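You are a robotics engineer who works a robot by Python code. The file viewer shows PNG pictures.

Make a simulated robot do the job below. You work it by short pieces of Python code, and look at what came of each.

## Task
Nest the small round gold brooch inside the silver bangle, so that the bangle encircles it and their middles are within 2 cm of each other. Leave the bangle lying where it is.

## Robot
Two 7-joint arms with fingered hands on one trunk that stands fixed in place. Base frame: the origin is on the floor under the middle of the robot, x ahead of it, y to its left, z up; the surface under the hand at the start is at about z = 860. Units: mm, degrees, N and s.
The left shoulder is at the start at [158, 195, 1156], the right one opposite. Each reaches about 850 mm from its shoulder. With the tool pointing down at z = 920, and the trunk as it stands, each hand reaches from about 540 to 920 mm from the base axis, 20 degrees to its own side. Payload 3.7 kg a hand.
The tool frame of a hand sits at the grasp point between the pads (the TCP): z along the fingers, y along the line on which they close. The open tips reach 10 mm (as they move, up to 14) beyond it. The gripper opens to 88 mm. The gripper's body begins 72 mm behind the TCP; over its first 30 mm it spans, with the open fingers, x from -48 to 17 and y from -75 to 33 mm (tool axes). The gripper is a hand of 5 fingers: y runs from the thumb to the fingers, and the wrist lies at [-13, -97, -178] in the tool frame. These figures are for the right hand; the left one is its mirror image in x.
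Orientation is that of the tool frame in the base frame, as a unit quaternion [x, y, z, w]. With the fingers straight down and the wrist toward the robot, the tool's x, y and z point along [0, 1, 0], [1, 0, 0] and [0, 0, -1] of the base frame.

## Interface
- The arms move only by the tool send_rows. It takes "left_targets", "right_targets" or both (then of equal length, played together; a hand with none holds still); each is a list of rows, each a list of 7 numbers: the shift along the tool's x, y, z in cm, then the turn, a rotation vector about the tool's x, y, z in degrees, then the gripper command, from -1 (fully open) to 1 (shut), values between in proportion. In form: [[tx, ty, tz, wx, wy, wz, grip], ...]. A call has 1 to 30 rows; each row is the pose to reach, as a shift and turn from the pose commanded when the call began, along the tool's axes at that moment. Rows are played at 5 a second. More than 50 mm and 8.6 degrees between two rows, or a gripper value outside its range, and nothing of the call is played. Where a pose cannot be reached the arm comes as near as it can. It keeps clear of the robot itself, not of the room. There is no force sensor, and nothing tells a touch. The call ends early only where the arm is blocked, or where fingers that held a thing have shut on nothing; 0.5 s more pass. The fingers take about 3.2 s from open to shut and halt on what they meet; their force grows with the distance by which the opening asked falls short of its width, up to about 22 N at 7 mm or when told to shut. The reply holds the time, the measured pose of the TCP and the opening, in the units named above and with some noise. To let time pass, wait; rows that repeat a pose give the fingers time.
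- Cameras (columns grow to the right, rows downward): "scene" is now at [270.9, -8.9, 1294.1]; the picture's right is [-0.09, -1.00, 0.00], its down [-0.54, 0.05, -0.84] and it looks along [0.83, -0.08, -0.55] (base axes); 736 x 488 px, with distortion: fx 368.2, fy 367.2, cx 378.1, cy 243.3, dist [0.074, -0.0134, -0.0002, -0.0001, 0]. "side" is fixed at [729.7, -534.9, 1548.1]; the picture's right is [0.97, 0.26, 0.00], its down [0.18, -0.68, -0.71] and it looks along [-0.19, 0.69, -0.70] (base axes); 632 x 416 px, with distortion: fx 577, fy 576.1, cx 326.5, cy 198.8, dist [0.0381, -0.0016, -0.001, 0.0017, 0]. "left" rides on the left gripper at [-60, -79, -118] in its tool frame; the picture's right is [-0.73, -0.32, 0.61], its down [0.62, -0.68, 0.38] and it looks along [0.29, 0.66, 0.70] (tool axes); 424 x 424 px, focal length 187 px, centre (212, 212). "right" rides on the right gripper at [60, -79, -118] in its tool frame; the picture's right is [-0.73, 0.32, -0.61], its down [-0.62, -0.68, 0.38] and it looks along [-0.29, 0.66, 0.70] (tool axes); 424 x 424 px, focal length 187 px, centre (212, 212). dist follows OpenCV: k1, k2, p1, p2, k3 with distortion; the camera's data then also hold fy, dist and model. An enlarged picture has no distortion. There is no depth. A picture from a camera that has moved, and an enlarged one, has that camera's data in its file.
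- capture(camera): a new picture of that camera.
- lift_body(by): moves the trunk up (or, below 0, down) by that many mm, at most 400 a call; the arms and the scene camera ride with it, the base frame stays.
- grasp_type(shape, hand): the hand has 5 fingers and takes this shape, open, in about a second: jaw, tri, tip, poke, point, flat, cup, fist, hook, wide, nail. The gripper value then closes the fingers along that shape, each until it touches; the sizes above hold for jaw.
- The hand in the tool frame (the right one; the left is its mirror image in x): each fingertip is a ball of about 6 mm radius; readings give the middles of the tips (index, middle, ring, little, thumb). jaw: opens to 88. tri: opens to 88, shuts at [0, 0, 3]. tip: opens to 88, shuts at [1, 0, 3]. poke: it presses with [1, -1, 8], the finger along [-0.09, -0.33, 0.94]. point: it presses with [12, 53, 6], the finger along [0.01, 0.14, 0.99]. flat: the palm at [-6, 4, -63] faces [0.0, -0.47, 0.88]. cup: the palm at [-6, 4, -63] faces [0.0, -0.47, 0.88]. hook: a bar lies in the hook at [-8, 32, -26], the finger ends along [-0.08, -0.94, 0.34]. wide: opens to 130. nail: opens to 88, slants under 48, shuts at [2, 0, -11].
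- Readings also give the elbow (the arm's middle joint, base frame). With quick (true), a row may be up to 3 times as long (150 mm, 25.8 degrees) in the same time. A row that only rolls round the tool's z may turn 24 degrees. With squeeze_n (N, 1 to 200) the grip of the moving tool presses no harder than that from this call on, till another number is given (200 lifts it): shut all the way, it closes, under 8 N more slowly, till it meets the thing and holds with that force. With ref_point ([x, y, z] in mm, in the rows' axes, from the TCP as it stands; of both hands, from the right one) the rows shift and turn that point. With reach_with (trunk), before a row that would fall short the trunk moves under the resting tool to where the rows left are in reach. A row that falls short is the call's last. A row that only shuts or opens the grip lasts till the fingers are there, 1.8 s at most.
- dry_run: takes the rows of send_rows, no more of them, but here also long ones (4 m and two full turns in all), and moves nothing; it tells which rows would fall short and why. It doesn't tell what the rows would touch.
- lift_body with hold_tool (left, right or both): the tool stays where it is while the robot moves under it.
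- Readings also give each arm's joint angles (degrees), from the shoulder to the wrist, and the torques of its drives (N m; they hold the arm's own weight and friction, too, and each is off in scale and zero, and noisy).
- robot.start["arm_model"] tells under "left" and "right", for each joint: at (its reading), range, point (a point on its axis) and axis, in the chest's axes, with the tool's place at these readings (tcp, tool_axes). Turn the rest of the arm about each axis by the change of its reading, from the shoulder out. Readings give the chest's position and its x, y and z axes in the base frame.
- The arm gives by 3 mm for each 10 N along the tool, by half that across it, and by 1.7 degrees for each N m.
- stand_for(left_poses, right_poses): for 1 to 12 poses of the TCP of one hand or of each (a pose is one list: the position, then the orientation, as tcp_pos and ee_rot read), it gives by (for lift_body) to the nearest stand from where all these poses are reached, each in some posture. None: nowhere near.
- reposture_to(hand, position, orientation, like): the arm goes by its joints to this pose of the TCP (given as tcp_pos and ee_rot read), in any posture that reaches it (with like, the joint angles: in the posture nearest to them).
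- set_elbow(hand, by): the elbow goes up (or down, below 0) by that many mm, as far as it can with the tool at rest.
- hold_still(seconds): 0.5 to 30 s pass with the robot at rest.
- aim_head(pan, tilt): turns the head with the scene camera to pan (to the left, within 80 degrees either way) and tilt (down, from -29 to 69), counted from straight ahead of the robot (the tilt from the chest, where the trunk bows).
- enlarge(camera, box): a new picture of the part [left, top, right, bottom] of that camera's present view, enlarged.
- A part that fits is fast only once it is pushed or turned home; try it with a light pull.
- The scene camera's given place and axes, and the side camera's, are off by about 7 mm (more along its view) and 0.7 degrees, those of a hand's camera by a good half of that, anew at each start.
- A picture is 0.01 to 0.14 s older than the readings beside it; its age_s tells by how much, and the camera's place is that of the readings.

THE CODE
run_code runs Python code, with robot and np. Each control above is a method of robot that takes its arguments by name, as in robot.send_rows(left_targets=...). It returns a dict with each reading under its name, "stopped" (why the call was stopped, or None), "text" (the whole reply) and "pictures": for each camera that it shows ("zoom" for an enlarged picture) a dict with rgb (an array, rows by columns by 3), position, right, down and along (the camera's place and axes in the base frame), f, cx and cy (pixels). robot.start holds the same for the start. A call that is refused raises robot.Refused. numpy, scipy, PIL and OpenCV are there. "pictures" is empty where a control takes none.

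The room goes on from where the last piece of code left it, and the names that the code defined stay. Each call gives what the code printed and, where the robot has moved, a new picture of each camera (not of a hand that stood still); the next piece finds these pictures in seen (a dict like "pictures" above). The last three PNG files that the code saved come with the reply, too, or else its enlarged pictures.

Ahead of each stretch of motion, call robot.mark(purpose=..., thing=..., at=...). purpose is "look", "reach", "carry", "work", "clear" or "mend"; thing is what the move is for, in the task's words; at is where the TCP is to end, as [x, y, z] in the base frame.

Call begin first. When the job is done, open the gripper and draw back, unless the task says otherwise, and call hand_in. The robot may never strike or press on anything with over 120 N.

Request:
begin()

```text
The code runs in /workdir/runs/start0.
clock: 0.0
left_tcp_pos: [520.5, 161.9, 1129.5]
left_ee_rot: [0.707, 0.708, 0.0, 0.0]
left_gripper_width: 87.7
left_shape: jaw
left_fingertips: [[-5.4, 48.3, 1.7], [9.1, 50.2, 2.4], [22.2, 49.8, 0.3], [36.3, 48.4, -16.1], [0.4, -50.5, 0.7]]
left_joint angles: [100.5, 48.1, -43.2, 134.2, 72.1, -115.2, 69.3]
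left_joint torques: [12.36, 1.67, 4.38, -1.05, -0.46, 0.18, -0.16]
left_elbow: [393.1, 426.4, 1134.5]
right_tcp_pos: [518.1, -298.3, 1078.1]
right_ee_rot: [0.708, 0.707, 0.0, 0.0]
right_gripper_width: 87.8
right_shape: jaw
right_fingertips: [[4.6, 49.0, 1.8], [-8.2, 50.8, 3.8], [-24.0, 50.2, 0.2], [-35.4, 48.4, -15.9], [-0.2, -50.1, 1.1]]
right_joint angles: [64.5, 75.6, -15.9, 134.5, 73.1, -93.3, 46.7]
right_joint torques: [8.12, 8.67, 5.83, -0.72, -0.27, 0.23, -0.03]
right_elbow: [241.2, -514.5, 1110.2]
trunk travel left (down, up): [-178.0, 238.0]
chest position: [139.8, -0.3, 1162.2]
chest axes: [[0.9308, -0.0002, -0.3656], [0.0002, 1.0, 0.0], [0.3656, -0.0001, 0.9308]]
head pan, tilt: [-5.3, 33.1]
at 0 s; pictures: scene, right, left, side
```

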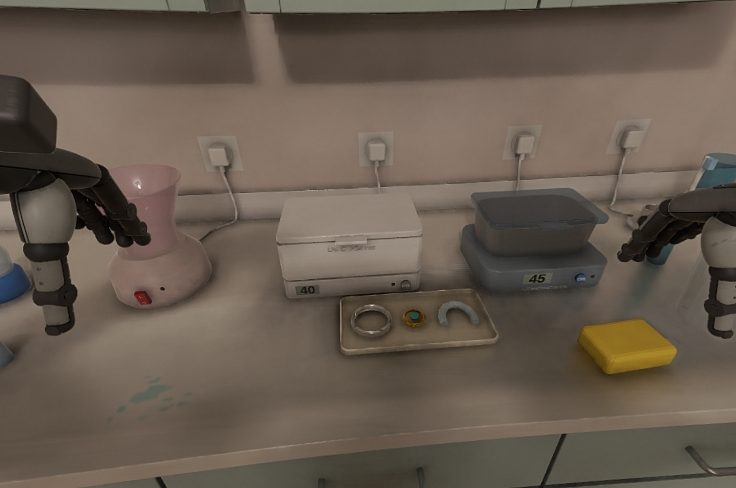

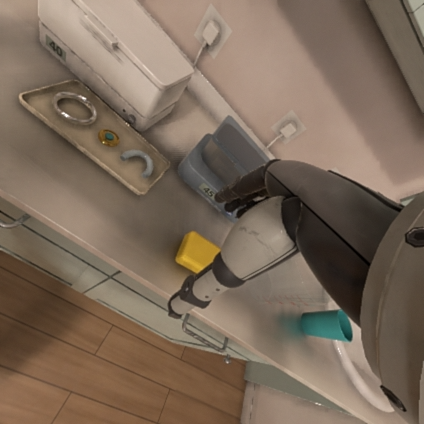

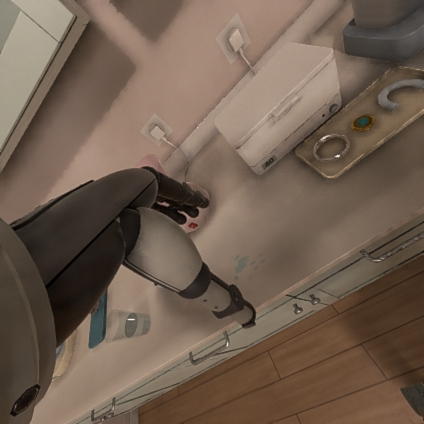

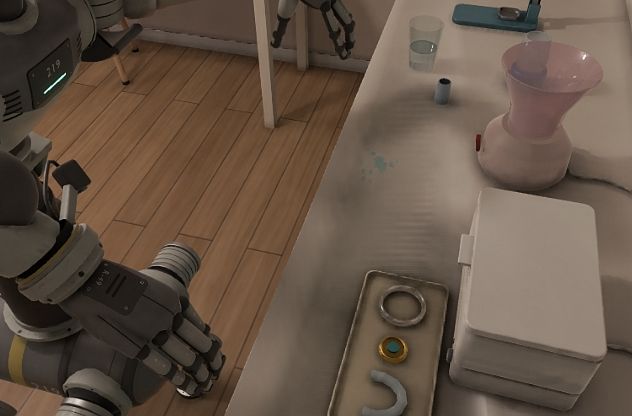

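```python
import json
s=robot.start
print(s.keys())
for k,p in s['pictures'].items():
    print(k,{a:(b if a!='rgb' else b.shape) for a,b in p.items()})
print(s['arm_model'])
z1=robot.enlarge(camera='scene',box=[330,275,450,355])
z2=robot.enlarge(camera='side',box=[340,270,460,380])
z3=robot.enlarge(camera='right',box=[40,75,140,175])
for z in (z1,z2,z3):
    print(z['text'])
    print({a:(b if a!='rgb' else b.shape) for a,b in z['pictures']['zoom'].items()})
```

```text
dict_keys(['stopped', 'text', 'clock', 'left_tcp_pos', 'left_ee_rot', 'left_gripper_width', 'left_shape', 'left_fingertips', 'left_joint angles', 'left_joint torques', 'left_elbow', 'right_tcp_pos', 'right_ee_rot', 'right_gripper_width', 'right_shape', 'right_fingertips', 'right_joint angles', 'right_joint torques', 'right_elbow', 'trunk travel left (down, up)', 'chest position', 'chest axes', 'head pan, tilt', 'pictures', 'arm_model'])
scene {'position': array([ 270.9,   -8.9, 1294.1]), 'right': array([-0.0924, -0.9957,  0.    ]), 'down': array([-0.5432,  0.0504, -0.8381]), 'along': array([ 0.8345, -0.0775, -0.5456]), 'f': 368.2, 'cx': 378.1, 'cy': 243.3, 'fy': 367.2, 'dist': array([ 0.074 , -0.0134, -0.0002, -0.0001,  0.    ]), 'model': 'radial', 'age_s': 0.038, 'rgb': (488, 736, 3)}
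right {'position': array([ 439.7, -237.3, 1195.8]), 'right': array([ 0.3214, -0.7273,  0.6065]), 'down': array([-0.6826, -0.6218, -0.3839]), 'along': array([ 0.6563, -0.2907, -0.6963]), 'f': 187.3, 'cx': 212.0, 'cy': 212.0, 'age_s': 0.045, 'rgb': (424, 424, 3)}
left {'position': array([ 440. ,  103.2, 1245.5]), 'right': array([-0.3245, -0.7254, -0.6071]), 'down': array([-0.6799,  0.625 , -0.3835]), 'along': array([ 0.6576,  0.2883, -0.696 ]), 'f': 187.3, 'cx': 212.0, 'cy': 212.0, 'age_s': 0.022, 'rgb': (424, 424, 3)}
side {'position': array([ 729.7, -534.9, 1548.1]), 'right': array([0.9656, 0.2602, 0.    ]), 'down': array([ 0.1825, -0.6774, -0.7126]), 'along': array([-0.1854,  0.688 , -0.7016]), 'f': 577.0, 'cx': 326.5, 'cy': 198.8, 'fy': 576.1, 'dist': array([ 0.0381, -0.0016, -0.001 ,  0.0017,  0.    ]), 'model': 'radial', 'age_s': 0.093, 'rgb': (416, 632, 3)}
{'left': {'at': [100.48, 48.07, -43.18, 134.25, 72.07, -115.17, 69.31], 'range': [[-66.0, 170.0], [-23.0, 147.0], [-147.0, 147.0], [2.0, 144.0], [-164.0, 164.0], [-115.0, 115.0], [-172.0, 172.0]], 'point': [[20.0, 125.0, 0.0], [20.0, 195.0, 0.0], [85.6, 269.3, 12.1], [249.7, 428.8, 64.7], [252.4, 352.0, 133.0], [211.7, 175.2, 236.4], [258.5, 175.2, 207.6]], 'axis': [[0.0, -1.0, 0.0], [-0.1819, 0.0, 0.9833], [-0.6571, -0.7439, -0.1215], [0.6578, -0.4873, -0.5743], [0.1949, 0.8467, -0.4951], [-0.4897, -0.3534, -0.7971], [-0.8521, 0.0, 0.5234]], 'slides': [False, False, False, False, False, False, False], 'tcp': [366.8, 162.6, 106.3], 'tool_axes': [[-0.0001, 1.0, -0.0001], [0.9308, 0.0001, 0.3655], [0.3655, -0.0001, -0.9308]]}, 'right': {'at': [64.55, 75.58, -15.89, 134.46, 73.12, -93.35, 46.75], 'range': [[-66.0, 170.0], [-23.0, 147.0], [-147.0, 147.0], [2.0, 144.0], [-164.0, 164.0], [-115.0, 115.0], [-172.0, 172.0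]], 'point': [[20.0, -125.0, 0.0], [20.0, -195.0, 0.0], [42.4, -291.7, -10.7], [114.4, -515.3, -13.0], [163.3, -463.1, 60.9], [227.7, -311.2, 189.0], [274.6, -311.2, 160.2]], 'axis': [[0.0, -1.0, 0.0], [-0.4298, 0.0, -0.9029], [0.2249, -0.9685, -0.107], [-0.7234, -0.2395, 0.6475], [0.3084, 0.727, 0.6135], [0.3811, -0.6853, 0.6206], [0.8521, -0.0001, -0.5234]], 'slides': [False, False, False, False, False, False, False], 'tcp': [382.9, -298.7, 58.9], 'tool_axes': [[0.0001, 1.0, 0.0001], [0.9308, -0.0002, 0.3655], [0.3655, 0.0, -0.9308]]}}
6.11 times; it has an f, cx and cy of its own
{'position': array([ 270.9,   -8.9, 1294.1]), 'right': array([-0.0924, -0.9957,  0.    ]), 'down': array([-0.5432,  0.0504, -0.8381]), 'along': array([ 0.8345, -0.0775, -0.5456]), 'f': 2248.6, 'cx': 295.7, 'cy': -193.4, 'age_s': 0.038, 'rgb': (486, 736, 3)}
3.78 times; it has an f, cx and cy of its own
{'position': array([ 729.7, -534.9, 1548.1]), 'right': array([0.9656, 0.2602, 0.    ]), 'down': array([ 0.1825, -0.6774, -0.7126]), 'along': array([-0.1854,  0.688 , -0.7016]), 'f': 2180.7, 'cx': 39.2, 'cy': -269.0, 'age_s': 0.093, 'rgb': (415, 632, 3)}
4.24 times; it has an f, cx and cy of its own
{'position': array([ 439.7, -237.3, 1195.8]), 'right': array([ 0.3214, -0.7273,  0.6065]), 'down': array([-0.6826, -0.6218, -0.3839]), 'along': array([ 0.6563, -0.2907, -0.6963]), 'f': 794.0, 'cx': 729.3, 'cy': 580.9, 'age_s': 0.045, 'rgb': (424, 424, 3)}
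at 0 s; pictures: 002_zoom.png, 003_zoom.png, 004_zoom.png
```

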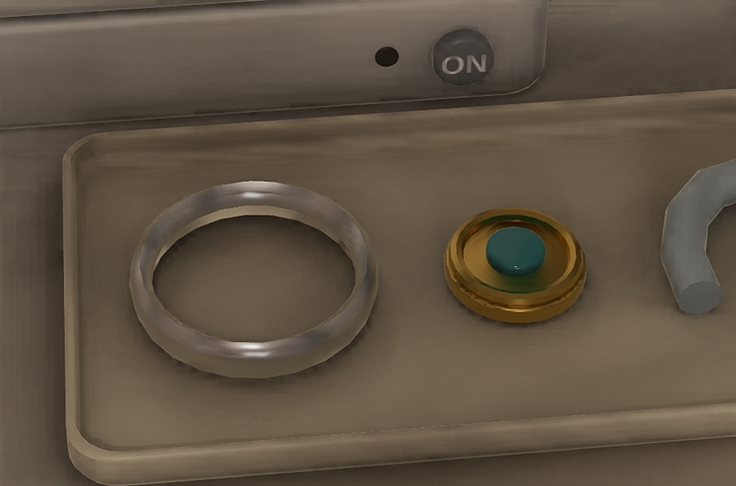

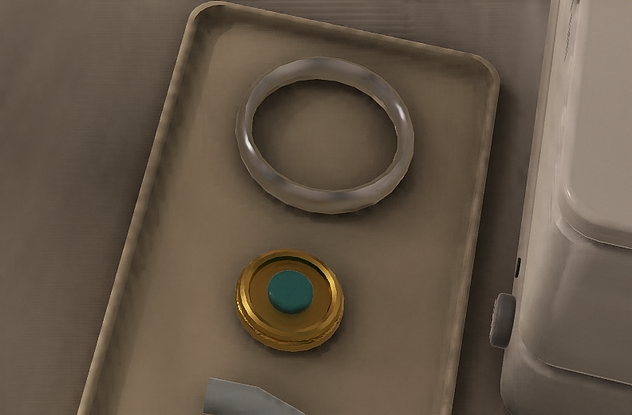

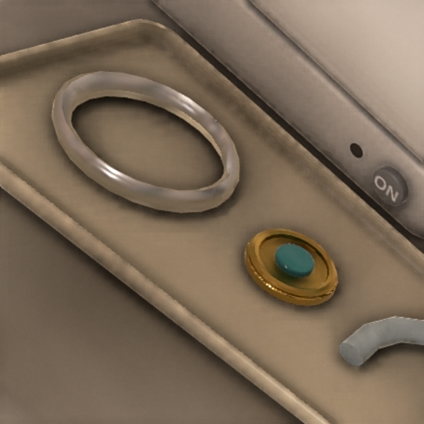

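```python
import cv2
from PIL import Image
from scipy.spatial.transform import Rotation as Rot
z4=robot.enlarge(camera='left',box=[295,85,395,185])
Z=[z['pictures']['zoom'] for z in (z1,z2,z3,z4)]
def ray(p,u,v):
    if 'dist' in p and p['dist'] is not None:
        K=np.array([[p['f'],0,p['cx']],[0,p.get('fy',p['f']),p['cy']],[0,0,1]])
        x,y=cv2.undistortPoints(np.array([[[u,v]]],float),K,np.array(p['dist'])).ravel()
    else:
        x=(u-p['cx'])/p['f'];y=(v-p['cy'])/p['f']
    d=p['right']*x+p['down']*y+p['along']
    return np.array(p['position'],float),d/np.linalg.norm(d)
def onz(p,u,v,z):
    o,d=ray(p,u,v);return o+d*(z-o[2])/d[2]
def tri(obs):
    A=np.zeros((3,3));b=np.zeros(3);R=[]
    for p,u,v in obs:
        o,d=ray(p,u,v);M=np.eye(3)-np.outer(d,d);A+=M;b+=M@o;R.append((o,M))
    x=np.linalg.solve(A,b)
    return x,[round(float(np.linalg.norm(M@(x-o))),1) for o,M in R]
def proj(p,X):
    X=np.atleast_2d(X)-p['position']
    c=np.stack([X@p['right'],X@p['down'],X@p['along']],1)
    if 'dist' in p and p['dist'] is not None:
        K=np.array([[p['f'],0,p['cx']],[0,p.get('fy',p['f']),p['cy']],[0,0,1]])
        return cv2.projectPoints(c,np.zeros(3),np.zeros(3),K,np.array(p['dist']))[0][:,0]
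    return c[:,:2]/c[:,2:]*p['f']+[p['cx'],p['cy']]
np.set_printoptions(precision=1,suppress=True)
print(tri([(Z[0],516,248),(Z[1],291,290),(Z[2],295,259)]))
print(tri([(Z[0],254,275),(Z[1],324,134),(Z[2],146,141)]))
print(tri([(Z[0],386,56),(Z[1],518,267),(Z[2],356,150)]))
z5=robot.enlarge(camera='side',box=[365,322,425,378])
z6=robot.enlarge(camera='scene',box=[385,290,485,345])
```

```text
(array([ 711. , -109.7,  868.2]), [6.3, 6.1, 10.8])
(array([710.2, -38.4, 865.7]), [6.5, 6.5, 11.3])
(array([786.5, -84.3, 875.7]), [6.9, 6.0, 11.1])
at 0 s; pictures: 005_zoom.png, 006_zoom.png, 007_zoom.png
```

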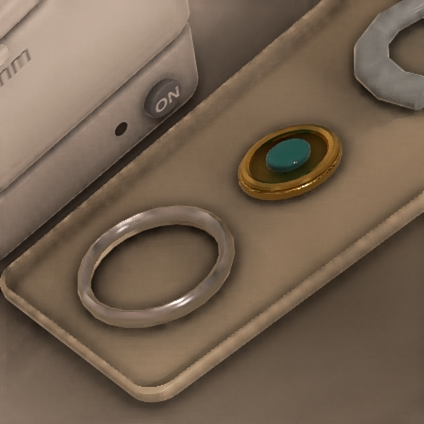

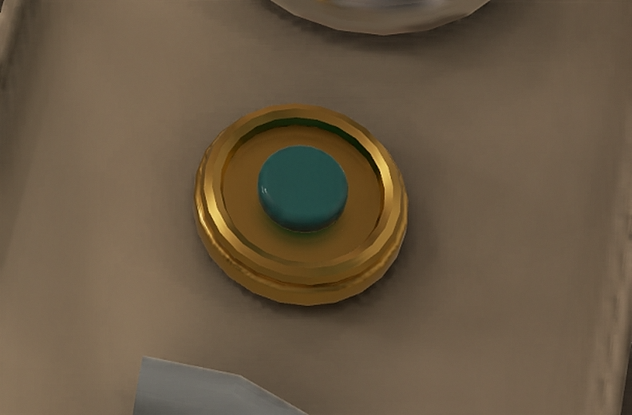

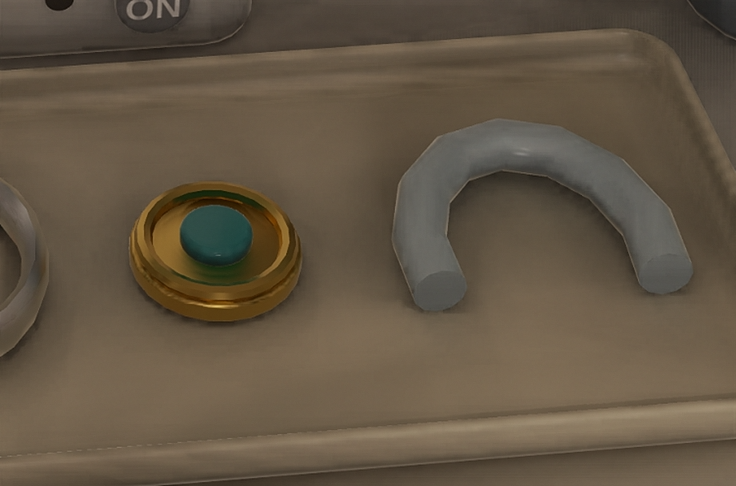

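```python
print(tri([(Z[0],516,248),(Z[1],291,290),(Z[2],295,259),(Z[3],288,153)]))
print(tri([(Z[2],295,259),(Z[3],288,153)]))
print(tri([(Z[0],516,248),(Z[1],291,290)]))
for z in (865,875):
  for p,uv in zip(Z,[(516,248),(291,290),(295,259),(288,153)]): print(onz(p,*uv,z))
P=s['pictures']
for k in ('scene','left','right'):
    im=Image.fromarray(P[k]['rgb']); sc=2 if k=='scene' else 3
    im.resize((im.width*sc,im.height*sc),Image.BICUBIC).save(f'{k}_big.png')
```

```text
(array([ 708.3, -112.9,  873.8]), [9.7, 5.9, 10.0, 6.0])
(array([ 701.9, -111.7,  889.7]), [2.7, 2.7])
(array([ 709.2, -110.4,  860.2]), [1.0, 1.0])
[ 705.3 -108.7  865. ]
[ 708.7 -114.3  865. ]
[ 726.8 -101.1  865. ]
[ 716.6 -125.2  865. ]
[ 695.1 -106.4  875. ]
[ 709.1 -120.5  875. ]
[ 718.2 -105.2  875. ]
[ 709.3 -119.2  875. ]
at 0 s; pictures: scene_big.png, left_big.png, right_big.png
```

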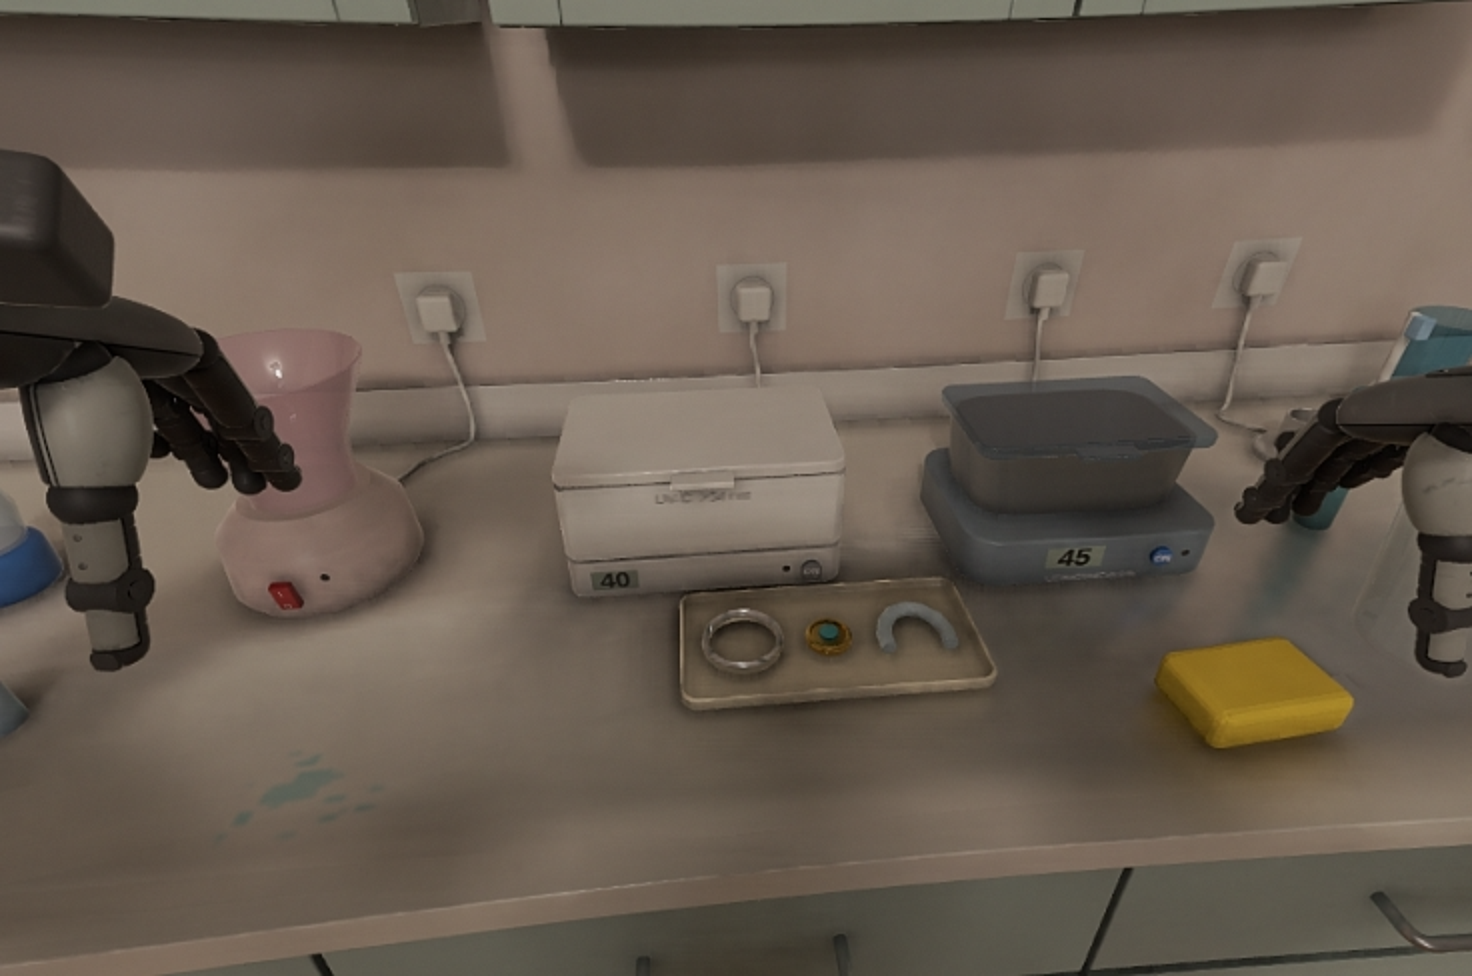

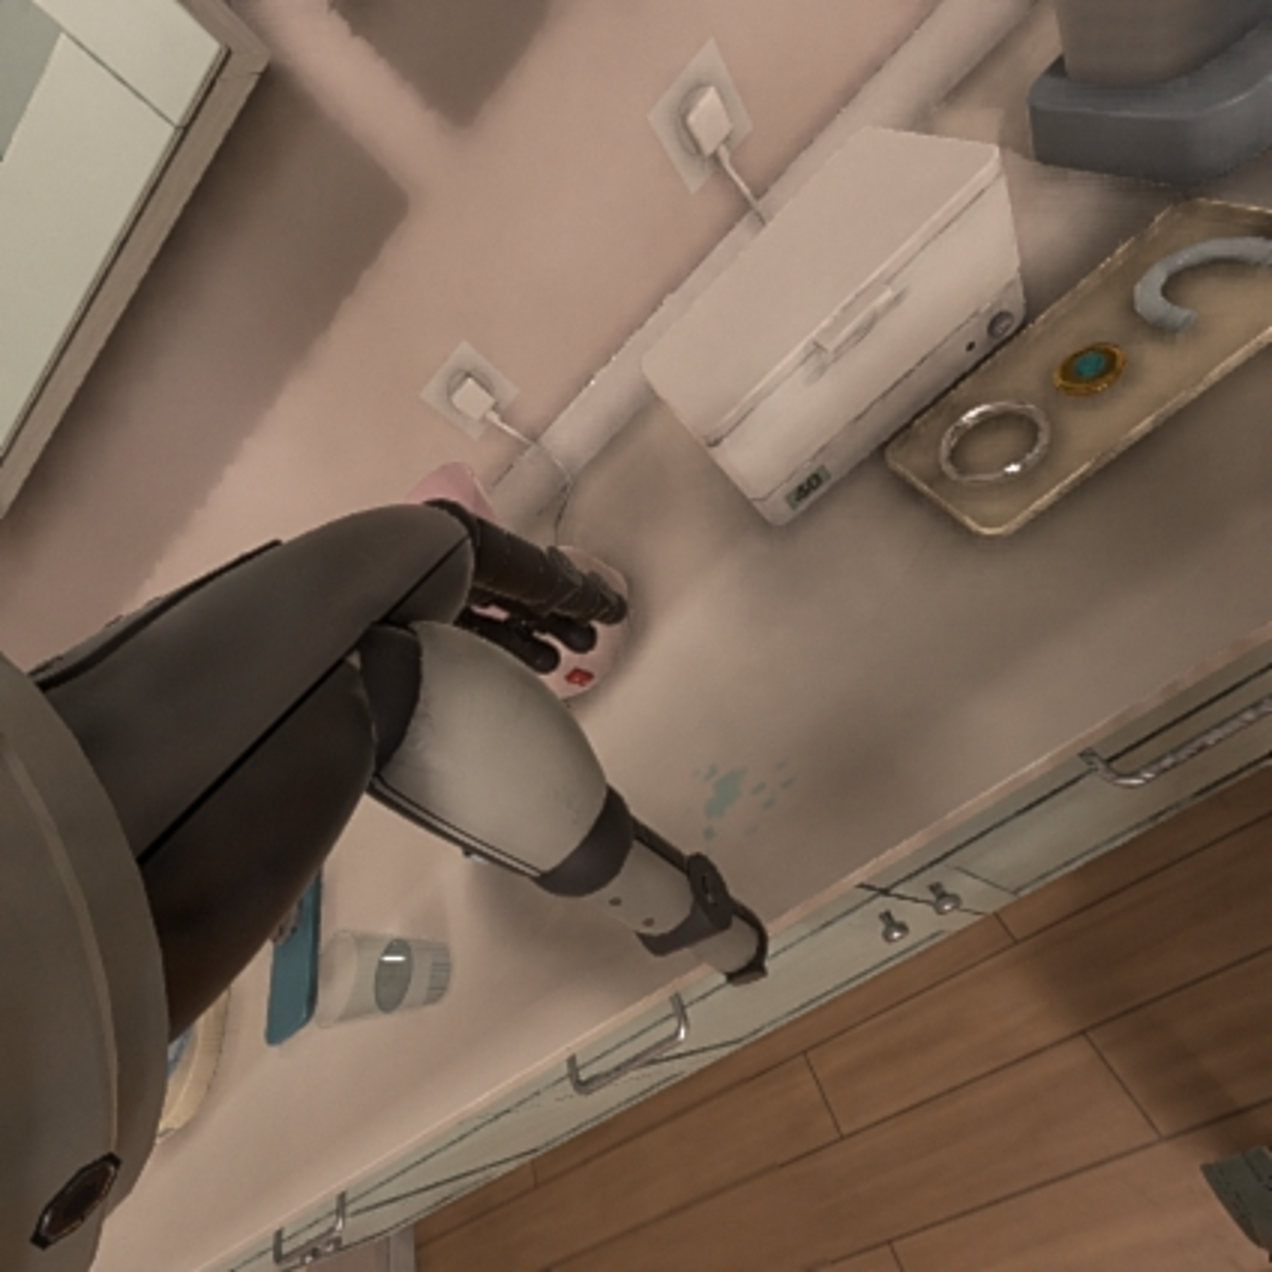

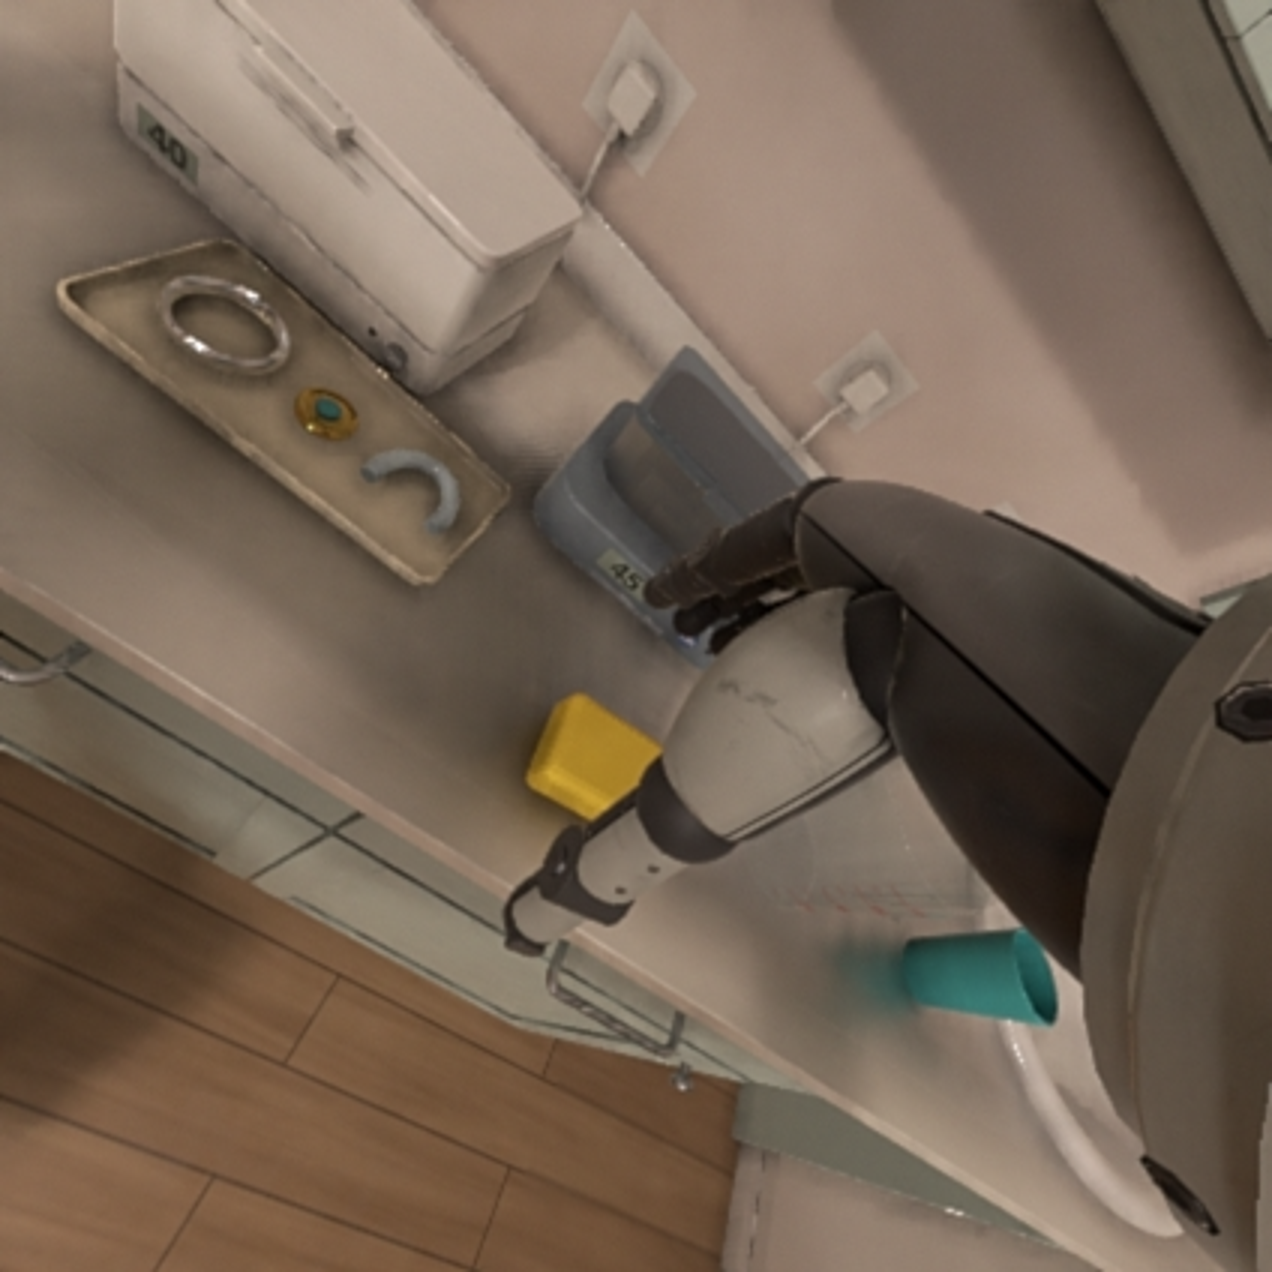

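```python
from scipy.optimize import least_squares
def B(k,U,V):
    sc=2 if k=='scene' else 3
    return (k,P[k],(U+.5)/sc-.5,(V+.5)/sc-.5)
names=['scene','side','right','left']
def ZZ(i,u,v): return (names[i],Z[i],u,v)
pts={
's2a':[B('scene',717,264),B('left',648,117),B('right',634,8)],
's2b':[B('scene',787,263),B('left',712,38),B('right',696,93)],
's2c':[B('scene',786,330),B('left',752,125),B('right',642,177)],
's2d':[B('scene',719,332),B('left',694,195),B('right',582,103)],
's1a':[B('scene',395,272),B('left',419,394)],
's1b':[B('scene',471,271),B('left',465,339)],
's1c':[B('scene',485,341),B('left',520,390)],
's1d':[B('scene',412,343),B('left',476,440)],
's3a':[B('scene',1017,252),B('right',876,330)],
's3b':[B('scene',1085,250),B('right',920,384)],
's3c':[B('scene',1068,316),B('right',857,433)],
's3d':[B('scene',1005,319),B('right',814,384)],
'dot':[ZZ(0,386,56),ZZ(1,518,267),ZZ(2,356,150),ZZ(3,121,129)],
'gem':[ZZ(0,516,248),ZZ(1,291,290),ZZ(2,295,259),ZZ(3,288,153)],
'bangle':[ZZ(0,254,277),ZZ(1,324,135),ZZ(2,146,141),ZZ(3,156,266)],
'red':[B('scene',285,596),B('left',579,677),('side',P['side'],478,143)],
'stain':[B('scene',241,818),B('left',709,834),('side',P['side'],363,177)],
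'40':[B('scene',615,579),B('left',807,488),B('right',167,146)],
'45':[B('scene',1075,557),B('right',625,574)],
}
def corr(p,c):
    M=np.stack([p['right'],p['down'],p['along']],1)
    q=dict(p); q['position']=p['position']+M@c[:3]
    M2=M@Rot.from_rotvec(np.radians(c[3:6])).as_matrix()
    q['right'],q['down'],q['along']=M2.T
    return q
sig={'scene':[4,4,6,.45,.45,.45],'side':[4,4,6,.45,.45,.45],'right':[2.3,2.3,3.5,.27,.27,.27],'left':[2.3,2.3,3.5,.27,.27,.27]}
def BA(pts,extra=None,verbose=True):
    keys=list(pts)
    x0=np.concatenate([np.zeros(24)]+[tri([o[1:] for o in pts[k]])[0] for k in keys])
    def res(x,det=False):
        C={n:x[6*i:6*i+6] for i,n in enumerate(names)}
        X={k:x[24+3*j:27+3*j] for j,k in enumerate(keys)}
        r=[C[n]/sig[n] for n in names];D={}
        for k in keys:
            D[k]=[]
            for n,p,u,v in pts[k]:
                sc=p['f']/P[n]['f']
                e=(proj(corr(p,C[n]),X[k])[0]-[u,v])/sc
                r.append(e/0.5);D[k].append(e)
        if extra: r.append(np.atleast_1d(extra(X,C)))
        return (C,X,D) if det else np.concatenate(r)
    sol=least_squares(res,x0,loss='soft_l1',f_scale=2)
    C,X,D=res(sol.x,True)
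    cov=np.linalg.inv(sol.jac.T@sol.jac);sd=np.sqrt(np.diag(cov))
    if verbose:
        for n in names: print(n,np.round(C[n],2).tolist())
        for j,k in enumerate(keys): print(k,X[k],sd[24+3*j:27+3*j],np.round(D[k],1).tolist())
    return C,X
C,X=BA(pts)
C,X=BA(pts,lambda X,C:(X['stain'][2]-860)/3)
```

```text
scene [7.44, -4.08, 4.6, 0.76, -0.22, 0.35]
side [3.92, -3.83, 4.04, 0.81, 0.42, 2.8]
right [-0.83, 3.55, -0.35, -0.19, 0.25, -0.19]
left [-1.59, 0.52, 1.12, -0.12, -0.23, -0.14]
s2a [1102.8  -48.1 1065.5] [9.  2.9 3.9] [[0.1, 0.3], [-0.5, -0.3], [-0.2, 0.1]]
s2b [1100.7 -125.3 1065.1] [9.  2.9 3.9] [[-0.1, 0.1], [0.1, -0.0], [0.1, -0.0]]
s2c [1101.  -125.8  988.4] [9.4 3.  4.6] [[-0.0, -0.2], [0.4, 0.4], [0.3, -0.1]]
s2d [1098.5  -47.7  989.2] [9.2 3.  4.5] [[0.2, 0.1], [-0.4, -0.1], [-0.2, 0.0]]
s1a [1107.1  293.6 1064.3] [27.4 10.4  8.1] [[-0.0, -0.1], [0.1, 0.1]]
s1b [1094.4  212.9 1067.3] [20.1  6.2  6.3] [[0.0, 0.0], [-0.0, -0.0]]
s1c [1084.9  212.   993.7] [20.7  6.5  8.4] [[0.0, -0.2], [0.2, 0.2]]
s1d [1090.6  290.7  991.6] [26.9 10.4 10.6] [[0.0, -0.1], [0.1, 0.1]]
s3a [1112.9 -392.1 1063. ] [14.   6.1  4.8] [[-0.1, 0.3], [0.4, -0.1]]
s3b [1091.  -459.6 1068.2] [15.   7.7  5. ] [[0.0, -0.0], [-0.1, 0.0]]
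s3c [1114.3 -471.   984.3] [17.5  8.9  7. ] [[0.0, -0.1], [-0.2, 0.1]]
s3d [1115.2 -394.1  983.5] [15.1  6.5  6.2] [[-0.0, 0.2], [0.2, -0.1]]
dot [782.6 -87.9 886.3] [4.2 2.5 4.3] [[0.4, 0.2], [0.6, -0.8], [-0.1, 0.6], [0.3, 0.0]]
gem [ 706.6 -111.9  881.7] [3.7 2.4 4.3] [[-0.1, -0.3], [0.1, 0.4], [-0.7, -0.2], [0.3, -0.0]]
bangle [707.2 -42.5 878.1] [3.8 2.5 4.4] [[-0.3, -0.6], [-1.3, 0.3], [0.3, 0.3], [-1.0, 0.1]]
red [796.3 333.5 883.9] [5.6 5.3 5.8] [[-0.4, -0.4], [-0.9, -0.3], [-0.4, 1.9]]
stain [597.7 278.1 867.2] [4.  4.9 6.6] [[0.3, 0.5], [0.5, -0.0], [0.8, -18.7]]
40 [783.9  62.2 886.3] [4.6 2.9 4.7] [[-0.1, 0.1], [0.0, -0.1], [0.1, -0.1]]
45 [ 755.  -331.1  902.5] [6.6 4.1 6.3] [[0.0, 0.1], [0.1, -0.1]]
scene [7.41, -3.12, 4.16, 0.76, -0.22, 0.29]
side [3.95, -3.35, 3.03, 0.75, 0.55, 3.0]
right [-0.75, 4.15, 0.53, -0.23, 0.28, -0.23]
left [-1.87, 0.9, 1.92, -0.16, -0.21, -0.15]
s2a [1106.7  -48.  1063.6] [8.3 3.  3.4] [[0.1, 0.3], [-0.5, -0.3], [-0.2, 0.1]]
s2b [1104.6 -125.6 1063.2] [8.3 3.  3.5] [[-0.1, 0.1], [0.0, -0.1], [0.1, -0.0]]
s2c [1105.  -126.1  986.1] [8.7 3.1 4.1] [[0.0, -0.2], [0.4, 0.4], [0.2, -0.2]]
s2d [1102.5  -47.6  986.8] [8.5 3.  4. ] [[0.3, 0.2], [-0.4, -0.1], [-0.2, -0.0]]
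s1a [1108.   294.7 1062.9] [27.5 10.4  8.1] [[-0.0, -0.1], [0.1, 0.1]]
s1b [1096.2  214.1 1065.8] [20.1  6.2  6.2] [[-0.0, -0.0], [0.0, 0.0]]
s1c [1087.5  213.3  991.6] [20.7  6.4  8.3] [[0.0, -0.2], [0.2, 0.2]]
s1d [1093.   292.3  989.5] [27.  10.4 10.6] [[0.0, -0.1], [0.1, 0.2]]
s3a [1117.4 -394.  1061.2] [13.4  5.9  4.5] [[-0.1, 0.3], [0.4, -0.1]]
s3b [1095.4 -462.  1066.6] [14.5  7.5  4.8] [[0.0, -0.0], [-0.1, 0.0]]
s3c [1119.3 -473.7  982. ] [17.   8.6  6.7] [[0.0, -0.1], [-0.2, 0.1]]
s3d [1119.9 -396.2  981.2] [14.6  6.3  5.9] [[-0.0, 0.2], [0.2, -0.1]]
dot [784.5 -88.2 883.5] [3.8 2.5 3.4] [[0.4, 0.2], [0.6, -0.9], [-0.1, 0.6], [0.3, 0.0]]
gem [ 708.  -112.3  879.1] [3.5 2.5 3.5] [[-0.1, -0.3], [0.1, 0.4], [-0.7, -0.3], [0.4, -0.0]]
bangle [708.8 -42.6 875.3] [3.5 2.5 3.5] [[-0.3, -0.7], [-1.4, 0.3], [0.3, 0.3], [-1.0, 0.2]]
red [800.1 336.8 879.2] [4.2 4.2 3.4] [[-0.3, -0.4], [-0.9, -0.2], [-0.4, 1.7]]
stain [600.2 281.4 861.2] [3.2 3.6 2.8] [[0.4, 0.7], [0.4, -0.1], [0.9, -18.2]]
40 [785.9  62.7 883.4] [4.3 2.9 3.7] [[-0.1, 0.1], [0.1, -0.1], [0.1, -0.1]]
45 [ 756.7 -332.6  900.2] [6.5 3.8 5.9] [[0.0, 0.1], [0.1, -0.1]]
at 0 s; pictures: none, as the robot has not moved
```

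```python
za=robot.enlarge(camera='side',box=[345,120,505,200])['pictures']['zoom']
zb=robot.enlarge(camera='scene',box=[80,275,230,430])['pictures']['zoom']
zc=robot.enlarge(camera='left',box=[180,200,280,300])['pictures']['zoom']
```

```text
at 0 s; pictures: 008_zoom.png, 009_zoom.png, 010_zoom.png
```

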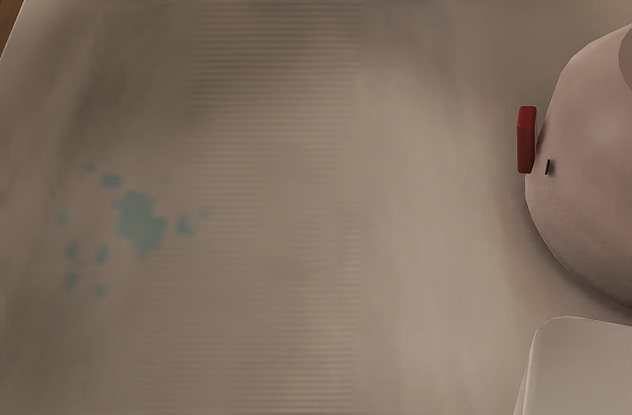

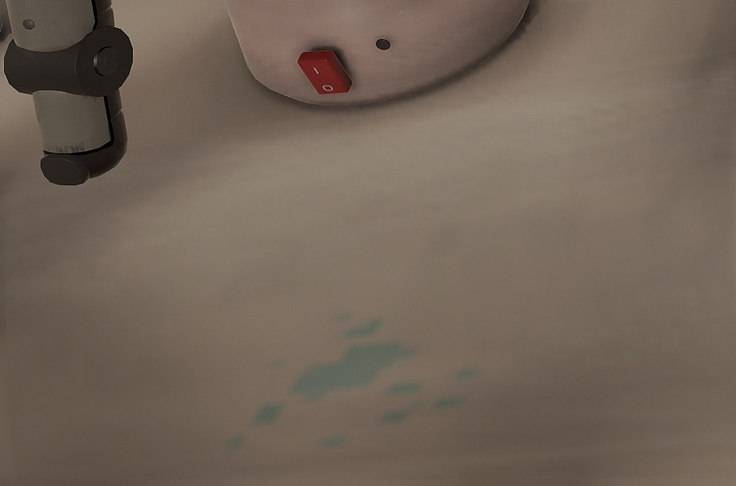

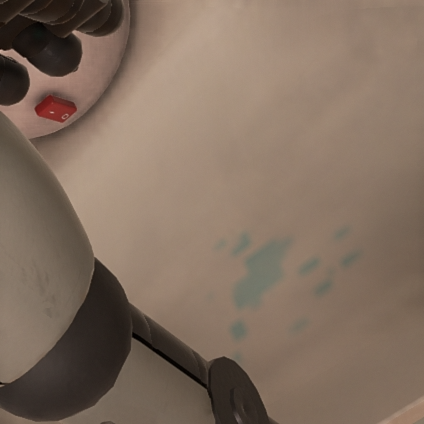

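```python
pts['stain']=[('side',za,111,181),('scene',zb,268,413),('left',zc,238,329)]
pts['stain2']=[('side',za,72,281),('scene',zb,449,403),('left',zc,350,259)]
pts['stain3']=[('side',za,102,254),('scene',zb,403,388),('left',zc,309,266)]
pts['red']=[('side',za,522,140),('scene',zb,323,75),('left',zc,55,110)]
pts['dot2']=[('side',za,547,167),('scene',zb,383,44)]
C,X=BA(pts)
C,X=BA(pts,lambda X,C:(X['stain'][2]-860)/3)
Zc=[corr(p,C[n]) for p,n in zip(Z,names)]
Pc={n:corr(P[n],C[n]) for n in names}
zb_=X['bangle'][2]
def span(p,a,b,z): 
    A,Bq=onz(p,*a,z),onz(p,*b,z);return (A+Bq)/2,round(np.linalg.norm(A-Bq),1)
print('bangle out',span(Zc[0],(129,277),(380,277),zb_),span(Zc[1],(235,133),(414,137),zb_))
print('bangle in',span(Zc[0],(153,277),(356,277),zb_),span(Zc[1],(252,133),(397,137),zb_))
print('brooch',span(Zc[0],(444,268),(587,268),zb_),span(Zc[1],(235,300),(345,302),zb_))
print('tray corners',[onz(Pc['scene'],u/2,v/2,872) for u,v in [(681,595),(950,577),(998,680),(683,703)]])
print('box top front right',tri([(Pc['scene'],843/2,462/2),(Pc['right'],490/3,258/3),(Pc['side'],467,325),(Pc['left'],997/3,146/3)]))
print('box top front left',tri([(Pc['scene'],553/2,477/2),(Pc['side'],481,188),(Pc['left'],706/3,436/3)]))
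print('latch',tri([(Pc['scene'],733/2,480/2),(Pc['side'],458,262),(Pc['right'],338/3,130/3)]))
print('arch end',tri([(Zc[0],700,297),(Zc[2],351,353)]))
```

```text
scene [6.19, -7.55, 3.11, 0.41, -0.04, 0.51]
side [1.95, -3.85, 6.14, 0.19, -0.11, -0.22]
right [-0.43, 4.65, 0.55, -0.27, 0.17, -0.11]
left [-1.97, 0.7, 2.41, -0.04, -0.12, 0.01]
s2a [1103.2  -49.9 1063.9] [8.4 2.8 3.8] [[0.0, 0.3], [-0.4, -0.3], [-0.2, 0.1]]
s2b [1101.  -127.2 1063.4] [8.3 2.8 3.8] [[-0.3, 0.1], [0.2, -0.1], [0.2, 0.0]]
s2c [1100.8 -127.6  986.8] [8.8 2.9 4.5] [[-0.1, -0.3], [0.5, 0.4], [0.2, -0.1]]
s2d [1098.6  -49.4  987.6] [8.5 2.8 4.5] [[0.2, 0.1], [-0.3, -0.1], [-0.2, 0.0]]
s1a [1110.5  292.7 1062.5] [25.9  9.6  7.9] [[-0.0, -0.0], [0.0, 0.0]]
s1b [1097.9  211.9 1065.4] [19.2  5.8  6.2] [[0.0, 0.0], [-0.1, -0.0]]
s1c [1085.7  210.5  992.5] [19.9  6.   8.2] [[0.0, -0.2], [0.1, 0.2]]
s1d [1090.4  288.7  990.9] [25.8  9.8 10.4] [[0.0, -0.1], [0.1, 0.1]]
s3a [1108.3 -393.  1061.8] [13.2  5.9  4.7] [[-0.1, 0.3], [0.4, -0.1]]
s3b [1085.3 -459.7 1067.3] [14.1  7.5  4.9] [[0.0, -0.0], [-0.0, 0.0]]
s3c [1106.1 -470.   984.4] [16.5  8.6  6.8] [[0.0, -0.2], [-0.2, 0.1]]
s3d [1109.3 -394.5  983. ] [14.3  6.3  6.1] [[-0.0, 0.1], [0.1, -0.1]]
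dot [782.4 -88.  885.9] [3.9 2.4 4.3] [[0.1, -0.0], [0.1, 0.1], [-0.4, -0.1], [0.1, -0.1]]
gem [ 708.1 -113.   878.7] [3.4 2.4 4.3] [[0.1, -0.1], [0.2, -0.0], [-0.3, 0.1], [0.1, -0.0]]
bangle [707.2 -43.5 876.1] [3.4 2.4 4.4] [[0.2, -0.1], [-0.2, -0.5], [0.2, 0.6], [-0.5, 0.1]]
red [775.8 319.7 898.6] [4.5 4.6 5. ] [[0.0, 0.0], [-0.1, -0.1], [0.3, 0.0]]
stain [598.1 278.2 868.8] [3.3 4.3 5.5] [[0.0, -0.0], [0.1, -0.0], [-0.0, 0.1]]
40 [785.1  62.  884.6] [4.3 2.7 4.6] [[0.1, 0.3], [-0.1, -0.1], [0.1, -0.2]]
45 [ 753.  -331.9  902.3] [6.4 4.1 6.3] [[0.0, 0.0], [0.0, -0.0]]
stain2 [595.7 207.  868.3] [3.2 3.6 5.2] [[-0.1, 0.1], [-0.1, -0.0], [0.1, -0.1]]
stain3 [604.6 227.9 868.5] [3.3 3.8 5.3] [[-0.1, 0.0], [0.1, 0.0], [-0.2, 0.1]]
dot2 [787.2 291.5 907.5] [4.5 4.4 4.9] [[-0.1, 0.2], [-0.1, -0.1]]
scene [5.85, -6.01, 2.68, 0.4, -0.03, 0.44]
side [1.7, -2.79, 3.84, 0.07, 0.03, -0.23]
right [-0.33, 5.64, 2.07, -0.34, 0.2, -0.17]
left [-2.26, 1.49, 3.93, -0.11, -0.1, -0.0]
s2a [1109.7  -49.6 1060.5] [7.  2.8 3. ] [[0.0, 0.3], [-0.4, -0.3], [-0.2, 0.1]]
s2b [1107.5 -127.6 1060. ] [7.  2.9 3.1] [[-0.3, 0.1], [0.1, -0.1], [0.2, 0.0]]
s2c [1107.4 -128.1  982.6] [7.4 3.  3.6] [[-0.1, -0.3], [0.5, 0.4], [0.2, -0.1]]
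s2d [1105.1  -49.1  983.4] [7.2 2.9 3.5] [[0.2, 0.1], [-0.3, -0.1], [-0.2, 0.0]]
s1a [1114.5  295.3 1059.4] [26.   9.6  7.7] [[-0.0, -0.1], [0.1, 0.0]]
s1b [1102.3  214.1 1062.3] [19.1  5.6  5.9] [[0.0, 0.0], [-0.0, -0.0]]
s1c [1091.1  212.9  988.5] [19.8  5.9  7.9] [[0.0, -0.2], [0.2, 0.2]]
s1d [1095.9  291.9  986.7] [25.9  9.7 10.2] [[0.0, -0.1], [0.1, 0.1]]
s3a [1115.6 -396.1 1058.6] [12.3  5.6  4.2] [[-0.1, 0.3], [0.4, -0.1]]
s3b [1092.5 -463.6 1064.2] [13.4  7.1  4.5] [[0.0, -0.0], [-0.0, 0.0]]
s3c [1114.  -474.3  980.3] [15.8  8.2  6.3] [[0.0, -0.2], [-0.2, 0.1]]
s3d [1116.8 -397.8  978.9] [13.5  6.   5.6] [[-0.0, 0.1], [0.1, -0.1]]
dot [785.5 -88.3 881.4] [3.2 2.5 2.9] [[0.1, -0.0], [0.1, 0.1], [-0.5, -0.1], [0.1, -0.1]]
gem [ 710.5 -113.5  874.1] [3.  2.4 2.8] [[0.1, -0.1], [0.2, 0.0], [-0.2, 0.1], [0.1, 0.0]]
bangle [709.8 -43.4 871.4] [3.  2.4 2.8] [[0.2, -0.1], [-0.2, -0.5], [0.3, 0.6], [-0.6, 0.2]]
red [779.6 323.5 892.8] [3.6 3.8 3. ] [[0.1, -0.1], [-0.1, -0.1], [0.3, 0.1]]
stain [600.5 281.9 862.1] [3.  3.5 2.8] [[0.1, 0.1], [0.0, 0.1], [-0.1, 0.1]]
40 [788.3  63.  879.8] [3.7 2.7 3.1] [[0.1, 0.3], [-0.1, -0.0], [0.1, -0.2]]
45 [ 756.1 -334.4  898. ] [6.1 3.7 5.7] [[0.0, 0.0], [0.0, -0.0]]
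stain2 [597.8 209.6 862.2] [2.9 3.1 3. ] [[-0.1, 0.1], [-0.1, -0.0], [0.0, -0.1]]
stain3 [606.8 230.8 862.3] [3.  3.2 3. ] [[-0.1, 0.0], [0.1, 0.0], [-0.2, 0.0]]
dot2 [791.  295.  901.9] [3.6 3.7 3. ] [[-0.1, 0.1], [-0.1, -0.1]]
bangle out (array([709.5, -43.3, 871.4]), np.float64(66.5)) (array([710.3, -44.2, 871.4]), np.float64(66.5))
bangle in (array([709.5, -43.3, 871.4]), np.float64(53.8)) (array([710.3, -44.2, 871.4]), np.float64(53.9))
brooch (array([ 705.6, -112.6,  871.4]), np.float64(38.0)) (array([ 710.7, -116.3,  871.4]), np.float64(38.4))
tray corners [array([769.7,   5.6, 872. ]), array([ 769.6, -233.7,  872. ]), array([ 649.3, -230.8,  872. ]), array([650.3,   5.2, 872. ])]
box top front right (array([ 789.4, -134.6,  988.3]), [1.7, 1.6, 1.0, 3.7])
box top front left (array([786.2,  98.4, 988.9]), [0.6, 0.5, 0.3])
latch (array([770.2, -43.6, 986.4]), [1.3, 0.8, 1.4])
arch end (array([ 690.7, -158.6,  871.5]), [0.5, 0.5])
at 0 s; pictures: none, as the robot has not moved
```

```python
R0=np.array([[0,1,0],[1,0,0],[0,0,-1.]]).T
cmd={'p':np.array(s['right_tcp_pos'],float),'R':R0.copy(),'g':-1.}
def g_of(w): return float(np.clip(1-2*w/88,-1,1))
def mkrows(ps,gs,Rs=None):
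    rows=[]
    for i,(p,g) in enumerate(zip(ps,gs)):
        t=cmd['R'].T@(np.array(p)-cmd['p'])/10
        w=np.zeros(3) if Rs is None else np.degrees(Rot.from_matrix(cmd['R'].T@Rs[i]).as_rotvec())
        rows.append([*map(float,t),*map(float,w),float(g)])
    return rows
def show(r):
    for k in ('stopped','clock','right_tcp_pos','right_ee_rot','right_gripper_width','right_shape','right_fingertips','right_joint angles','right_joint torques','right_elbow','chest position'): print(k,r.get(k))
def go(ps,gs,Rs=None,**kw):
    r=robot.send_rows(right_targets=mkrows(ps,gs,Rs),**kw)
    cmd['p']=np.array(ps[-1],float);cmd['g']=gs[-1]
    if Rs is not None: cmd['R']=Rs[-1]
    show(r);return r
def ease(n): 
    t=np.arange(1,n+1)/n;return t*t*(3-2*t)
def bez(cp,ts):
    cp=np.array(cp,float);out=[]
    for t in ts:
        q=cp.copy()
        while len(q)>1:q=q[:-1]*(1-t)+q[1:]*t
        out.append(q[0])
    return out
hover=np.array([709,-112,912.])
ps=bez([cmd['p'],[690,-130,1000],hover],ease(12))
print(np.linalg.norm(np.diff([cmd['p']]+ps,axis=0),axis=1))
allp=ps+[[709,-112,880],[709,-112,910],[709,-42,910],[709,-42,888]]
print(robot.dry_run(right_targets=mkrows(allp,[-1]*len(allp)))['text'])
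c=robot.capture(camera='right');print(c.keys(),c['text'])
```

```text
[ 9.9 26.5 37.8 43.6 44.6 41.7 36.3 29.7 22.9 16.5 10.3  3.6]
every row is in reach
right fingertips at the last pose, as now bent (base frame): [[758.0, -37.0, 886.0], [759.0, -51.0, 885.0], [759.0, -65.0, 888.0], [757.0, -78.0, 904.0], [659.0, -42.0, 887.0]]
dict_keys(['stopped', 'text', 'taken', 'pictures']) taken
at 0 s; pictures: scene, side
```

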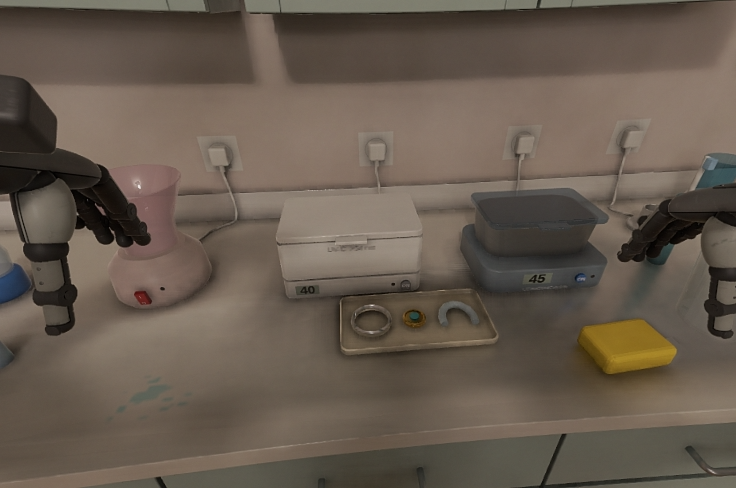

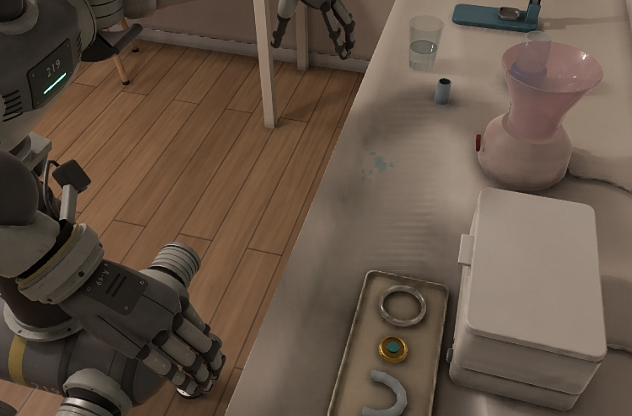

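```python
robot.mark(purpose='reach',thing='small round gold brooch',at=[710,-112,880])
r=robot.grasp_type(shape='tri',hand='right');show(r)
gs=list(-1+(g_of(54)+1)*np.minimum(1,np.arange(1,13)/9))
r1=go(ps,gs)
```

```text
stopped None
clock 0.9
right_tcp_pos [518.1, -298.2, 1078.1]
right_ee_rot [0.708, 0.707, 0.0, 0.0]
right_gripper_width 86.4
right_shape tri
right_fingertips [[7.0, 48.6, 1.8], [-7.3, 49.4, 2.9], [-20.8, -6.6, -41.9], [-31.0, -6.4, -46.7], [-0.2, -50.1, 1.1]]
right_joint angles [64.5, 75.6, -15.9, 134.5, 73.1, -93.3, 46.8]
right_joint torques [8.32, 8.55, 5.74, -0.67, -0.29, 0.19, -0.04]
right_elbow [241.2, -514.5, 1110.2]
chest position [139.8, -0.3, 1162.2]
stopped None
clock 3.8
right_tcp_pos [708.2, -112.9, 911.1]
right_ee_rot [0.708, 0.707, 0.0, 0.0]
right_gripper_width 52.7
right_shape tri
right_fingertips [[6.8, 32.8, 4.0], [-7.7, 31.4, 3.2], [-20.7, -5.2, -46.4], [-29.5, -7.2, -52.4], [0.3, -33.8, 2.1]]
right_joint angles [75.5, 30.1, -51.4, 98.7, 32.0, -86.4, 48.2]
right_joint torques [15.86, 2.49, 6.43, 3.45, -0.24, 0.24, 0.0]
right_elbow [413.6, -339.6, 993.5]
chest position [139.6, -0.3, 1162.4]
at 4 s; pictures: scene, right, side
```

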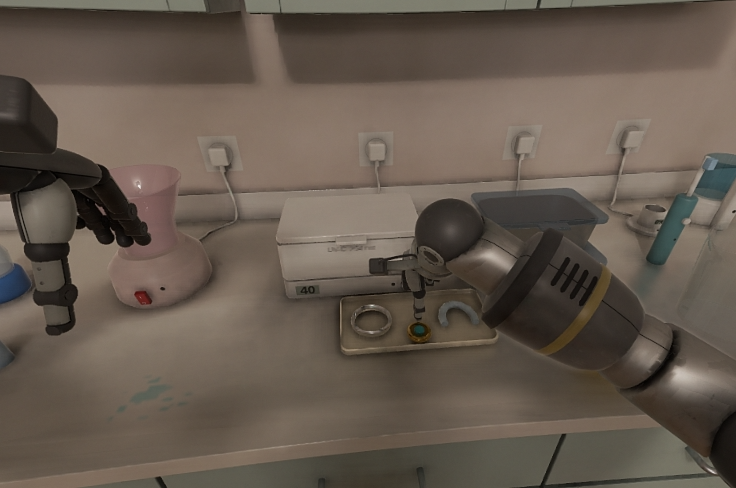

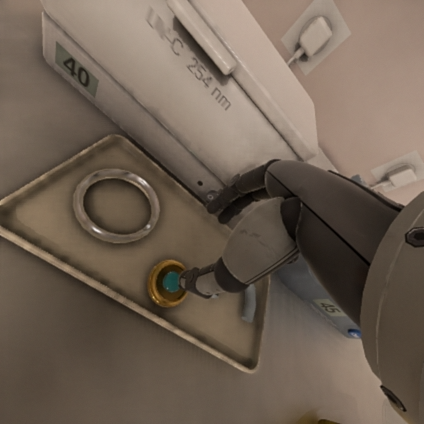

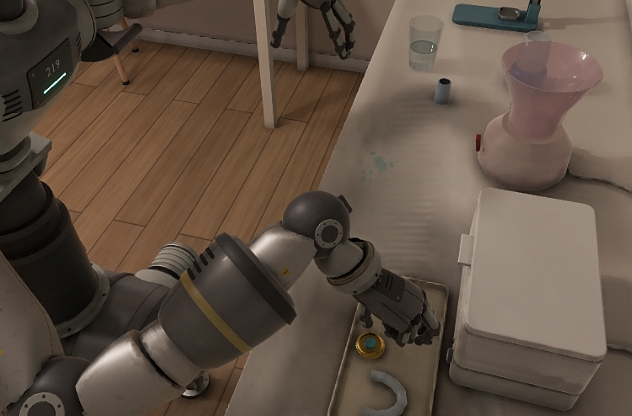

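```python
S1=dict(seen)
y1=robot.enlarge(camera='scene',box=[340,280,460,360])['pictures']['zoom']
y2=robot.enlarge(camera='side',box=[325,300,445,380])['pictures']['zoom']
y3=robot.enlarge(camera='right',box=[130,240,220,330])['pictures']['zoom']
```

```text
at 4 s; pictures: 017_zoom.png, 018_zoom.png, 019_zoom.png
```

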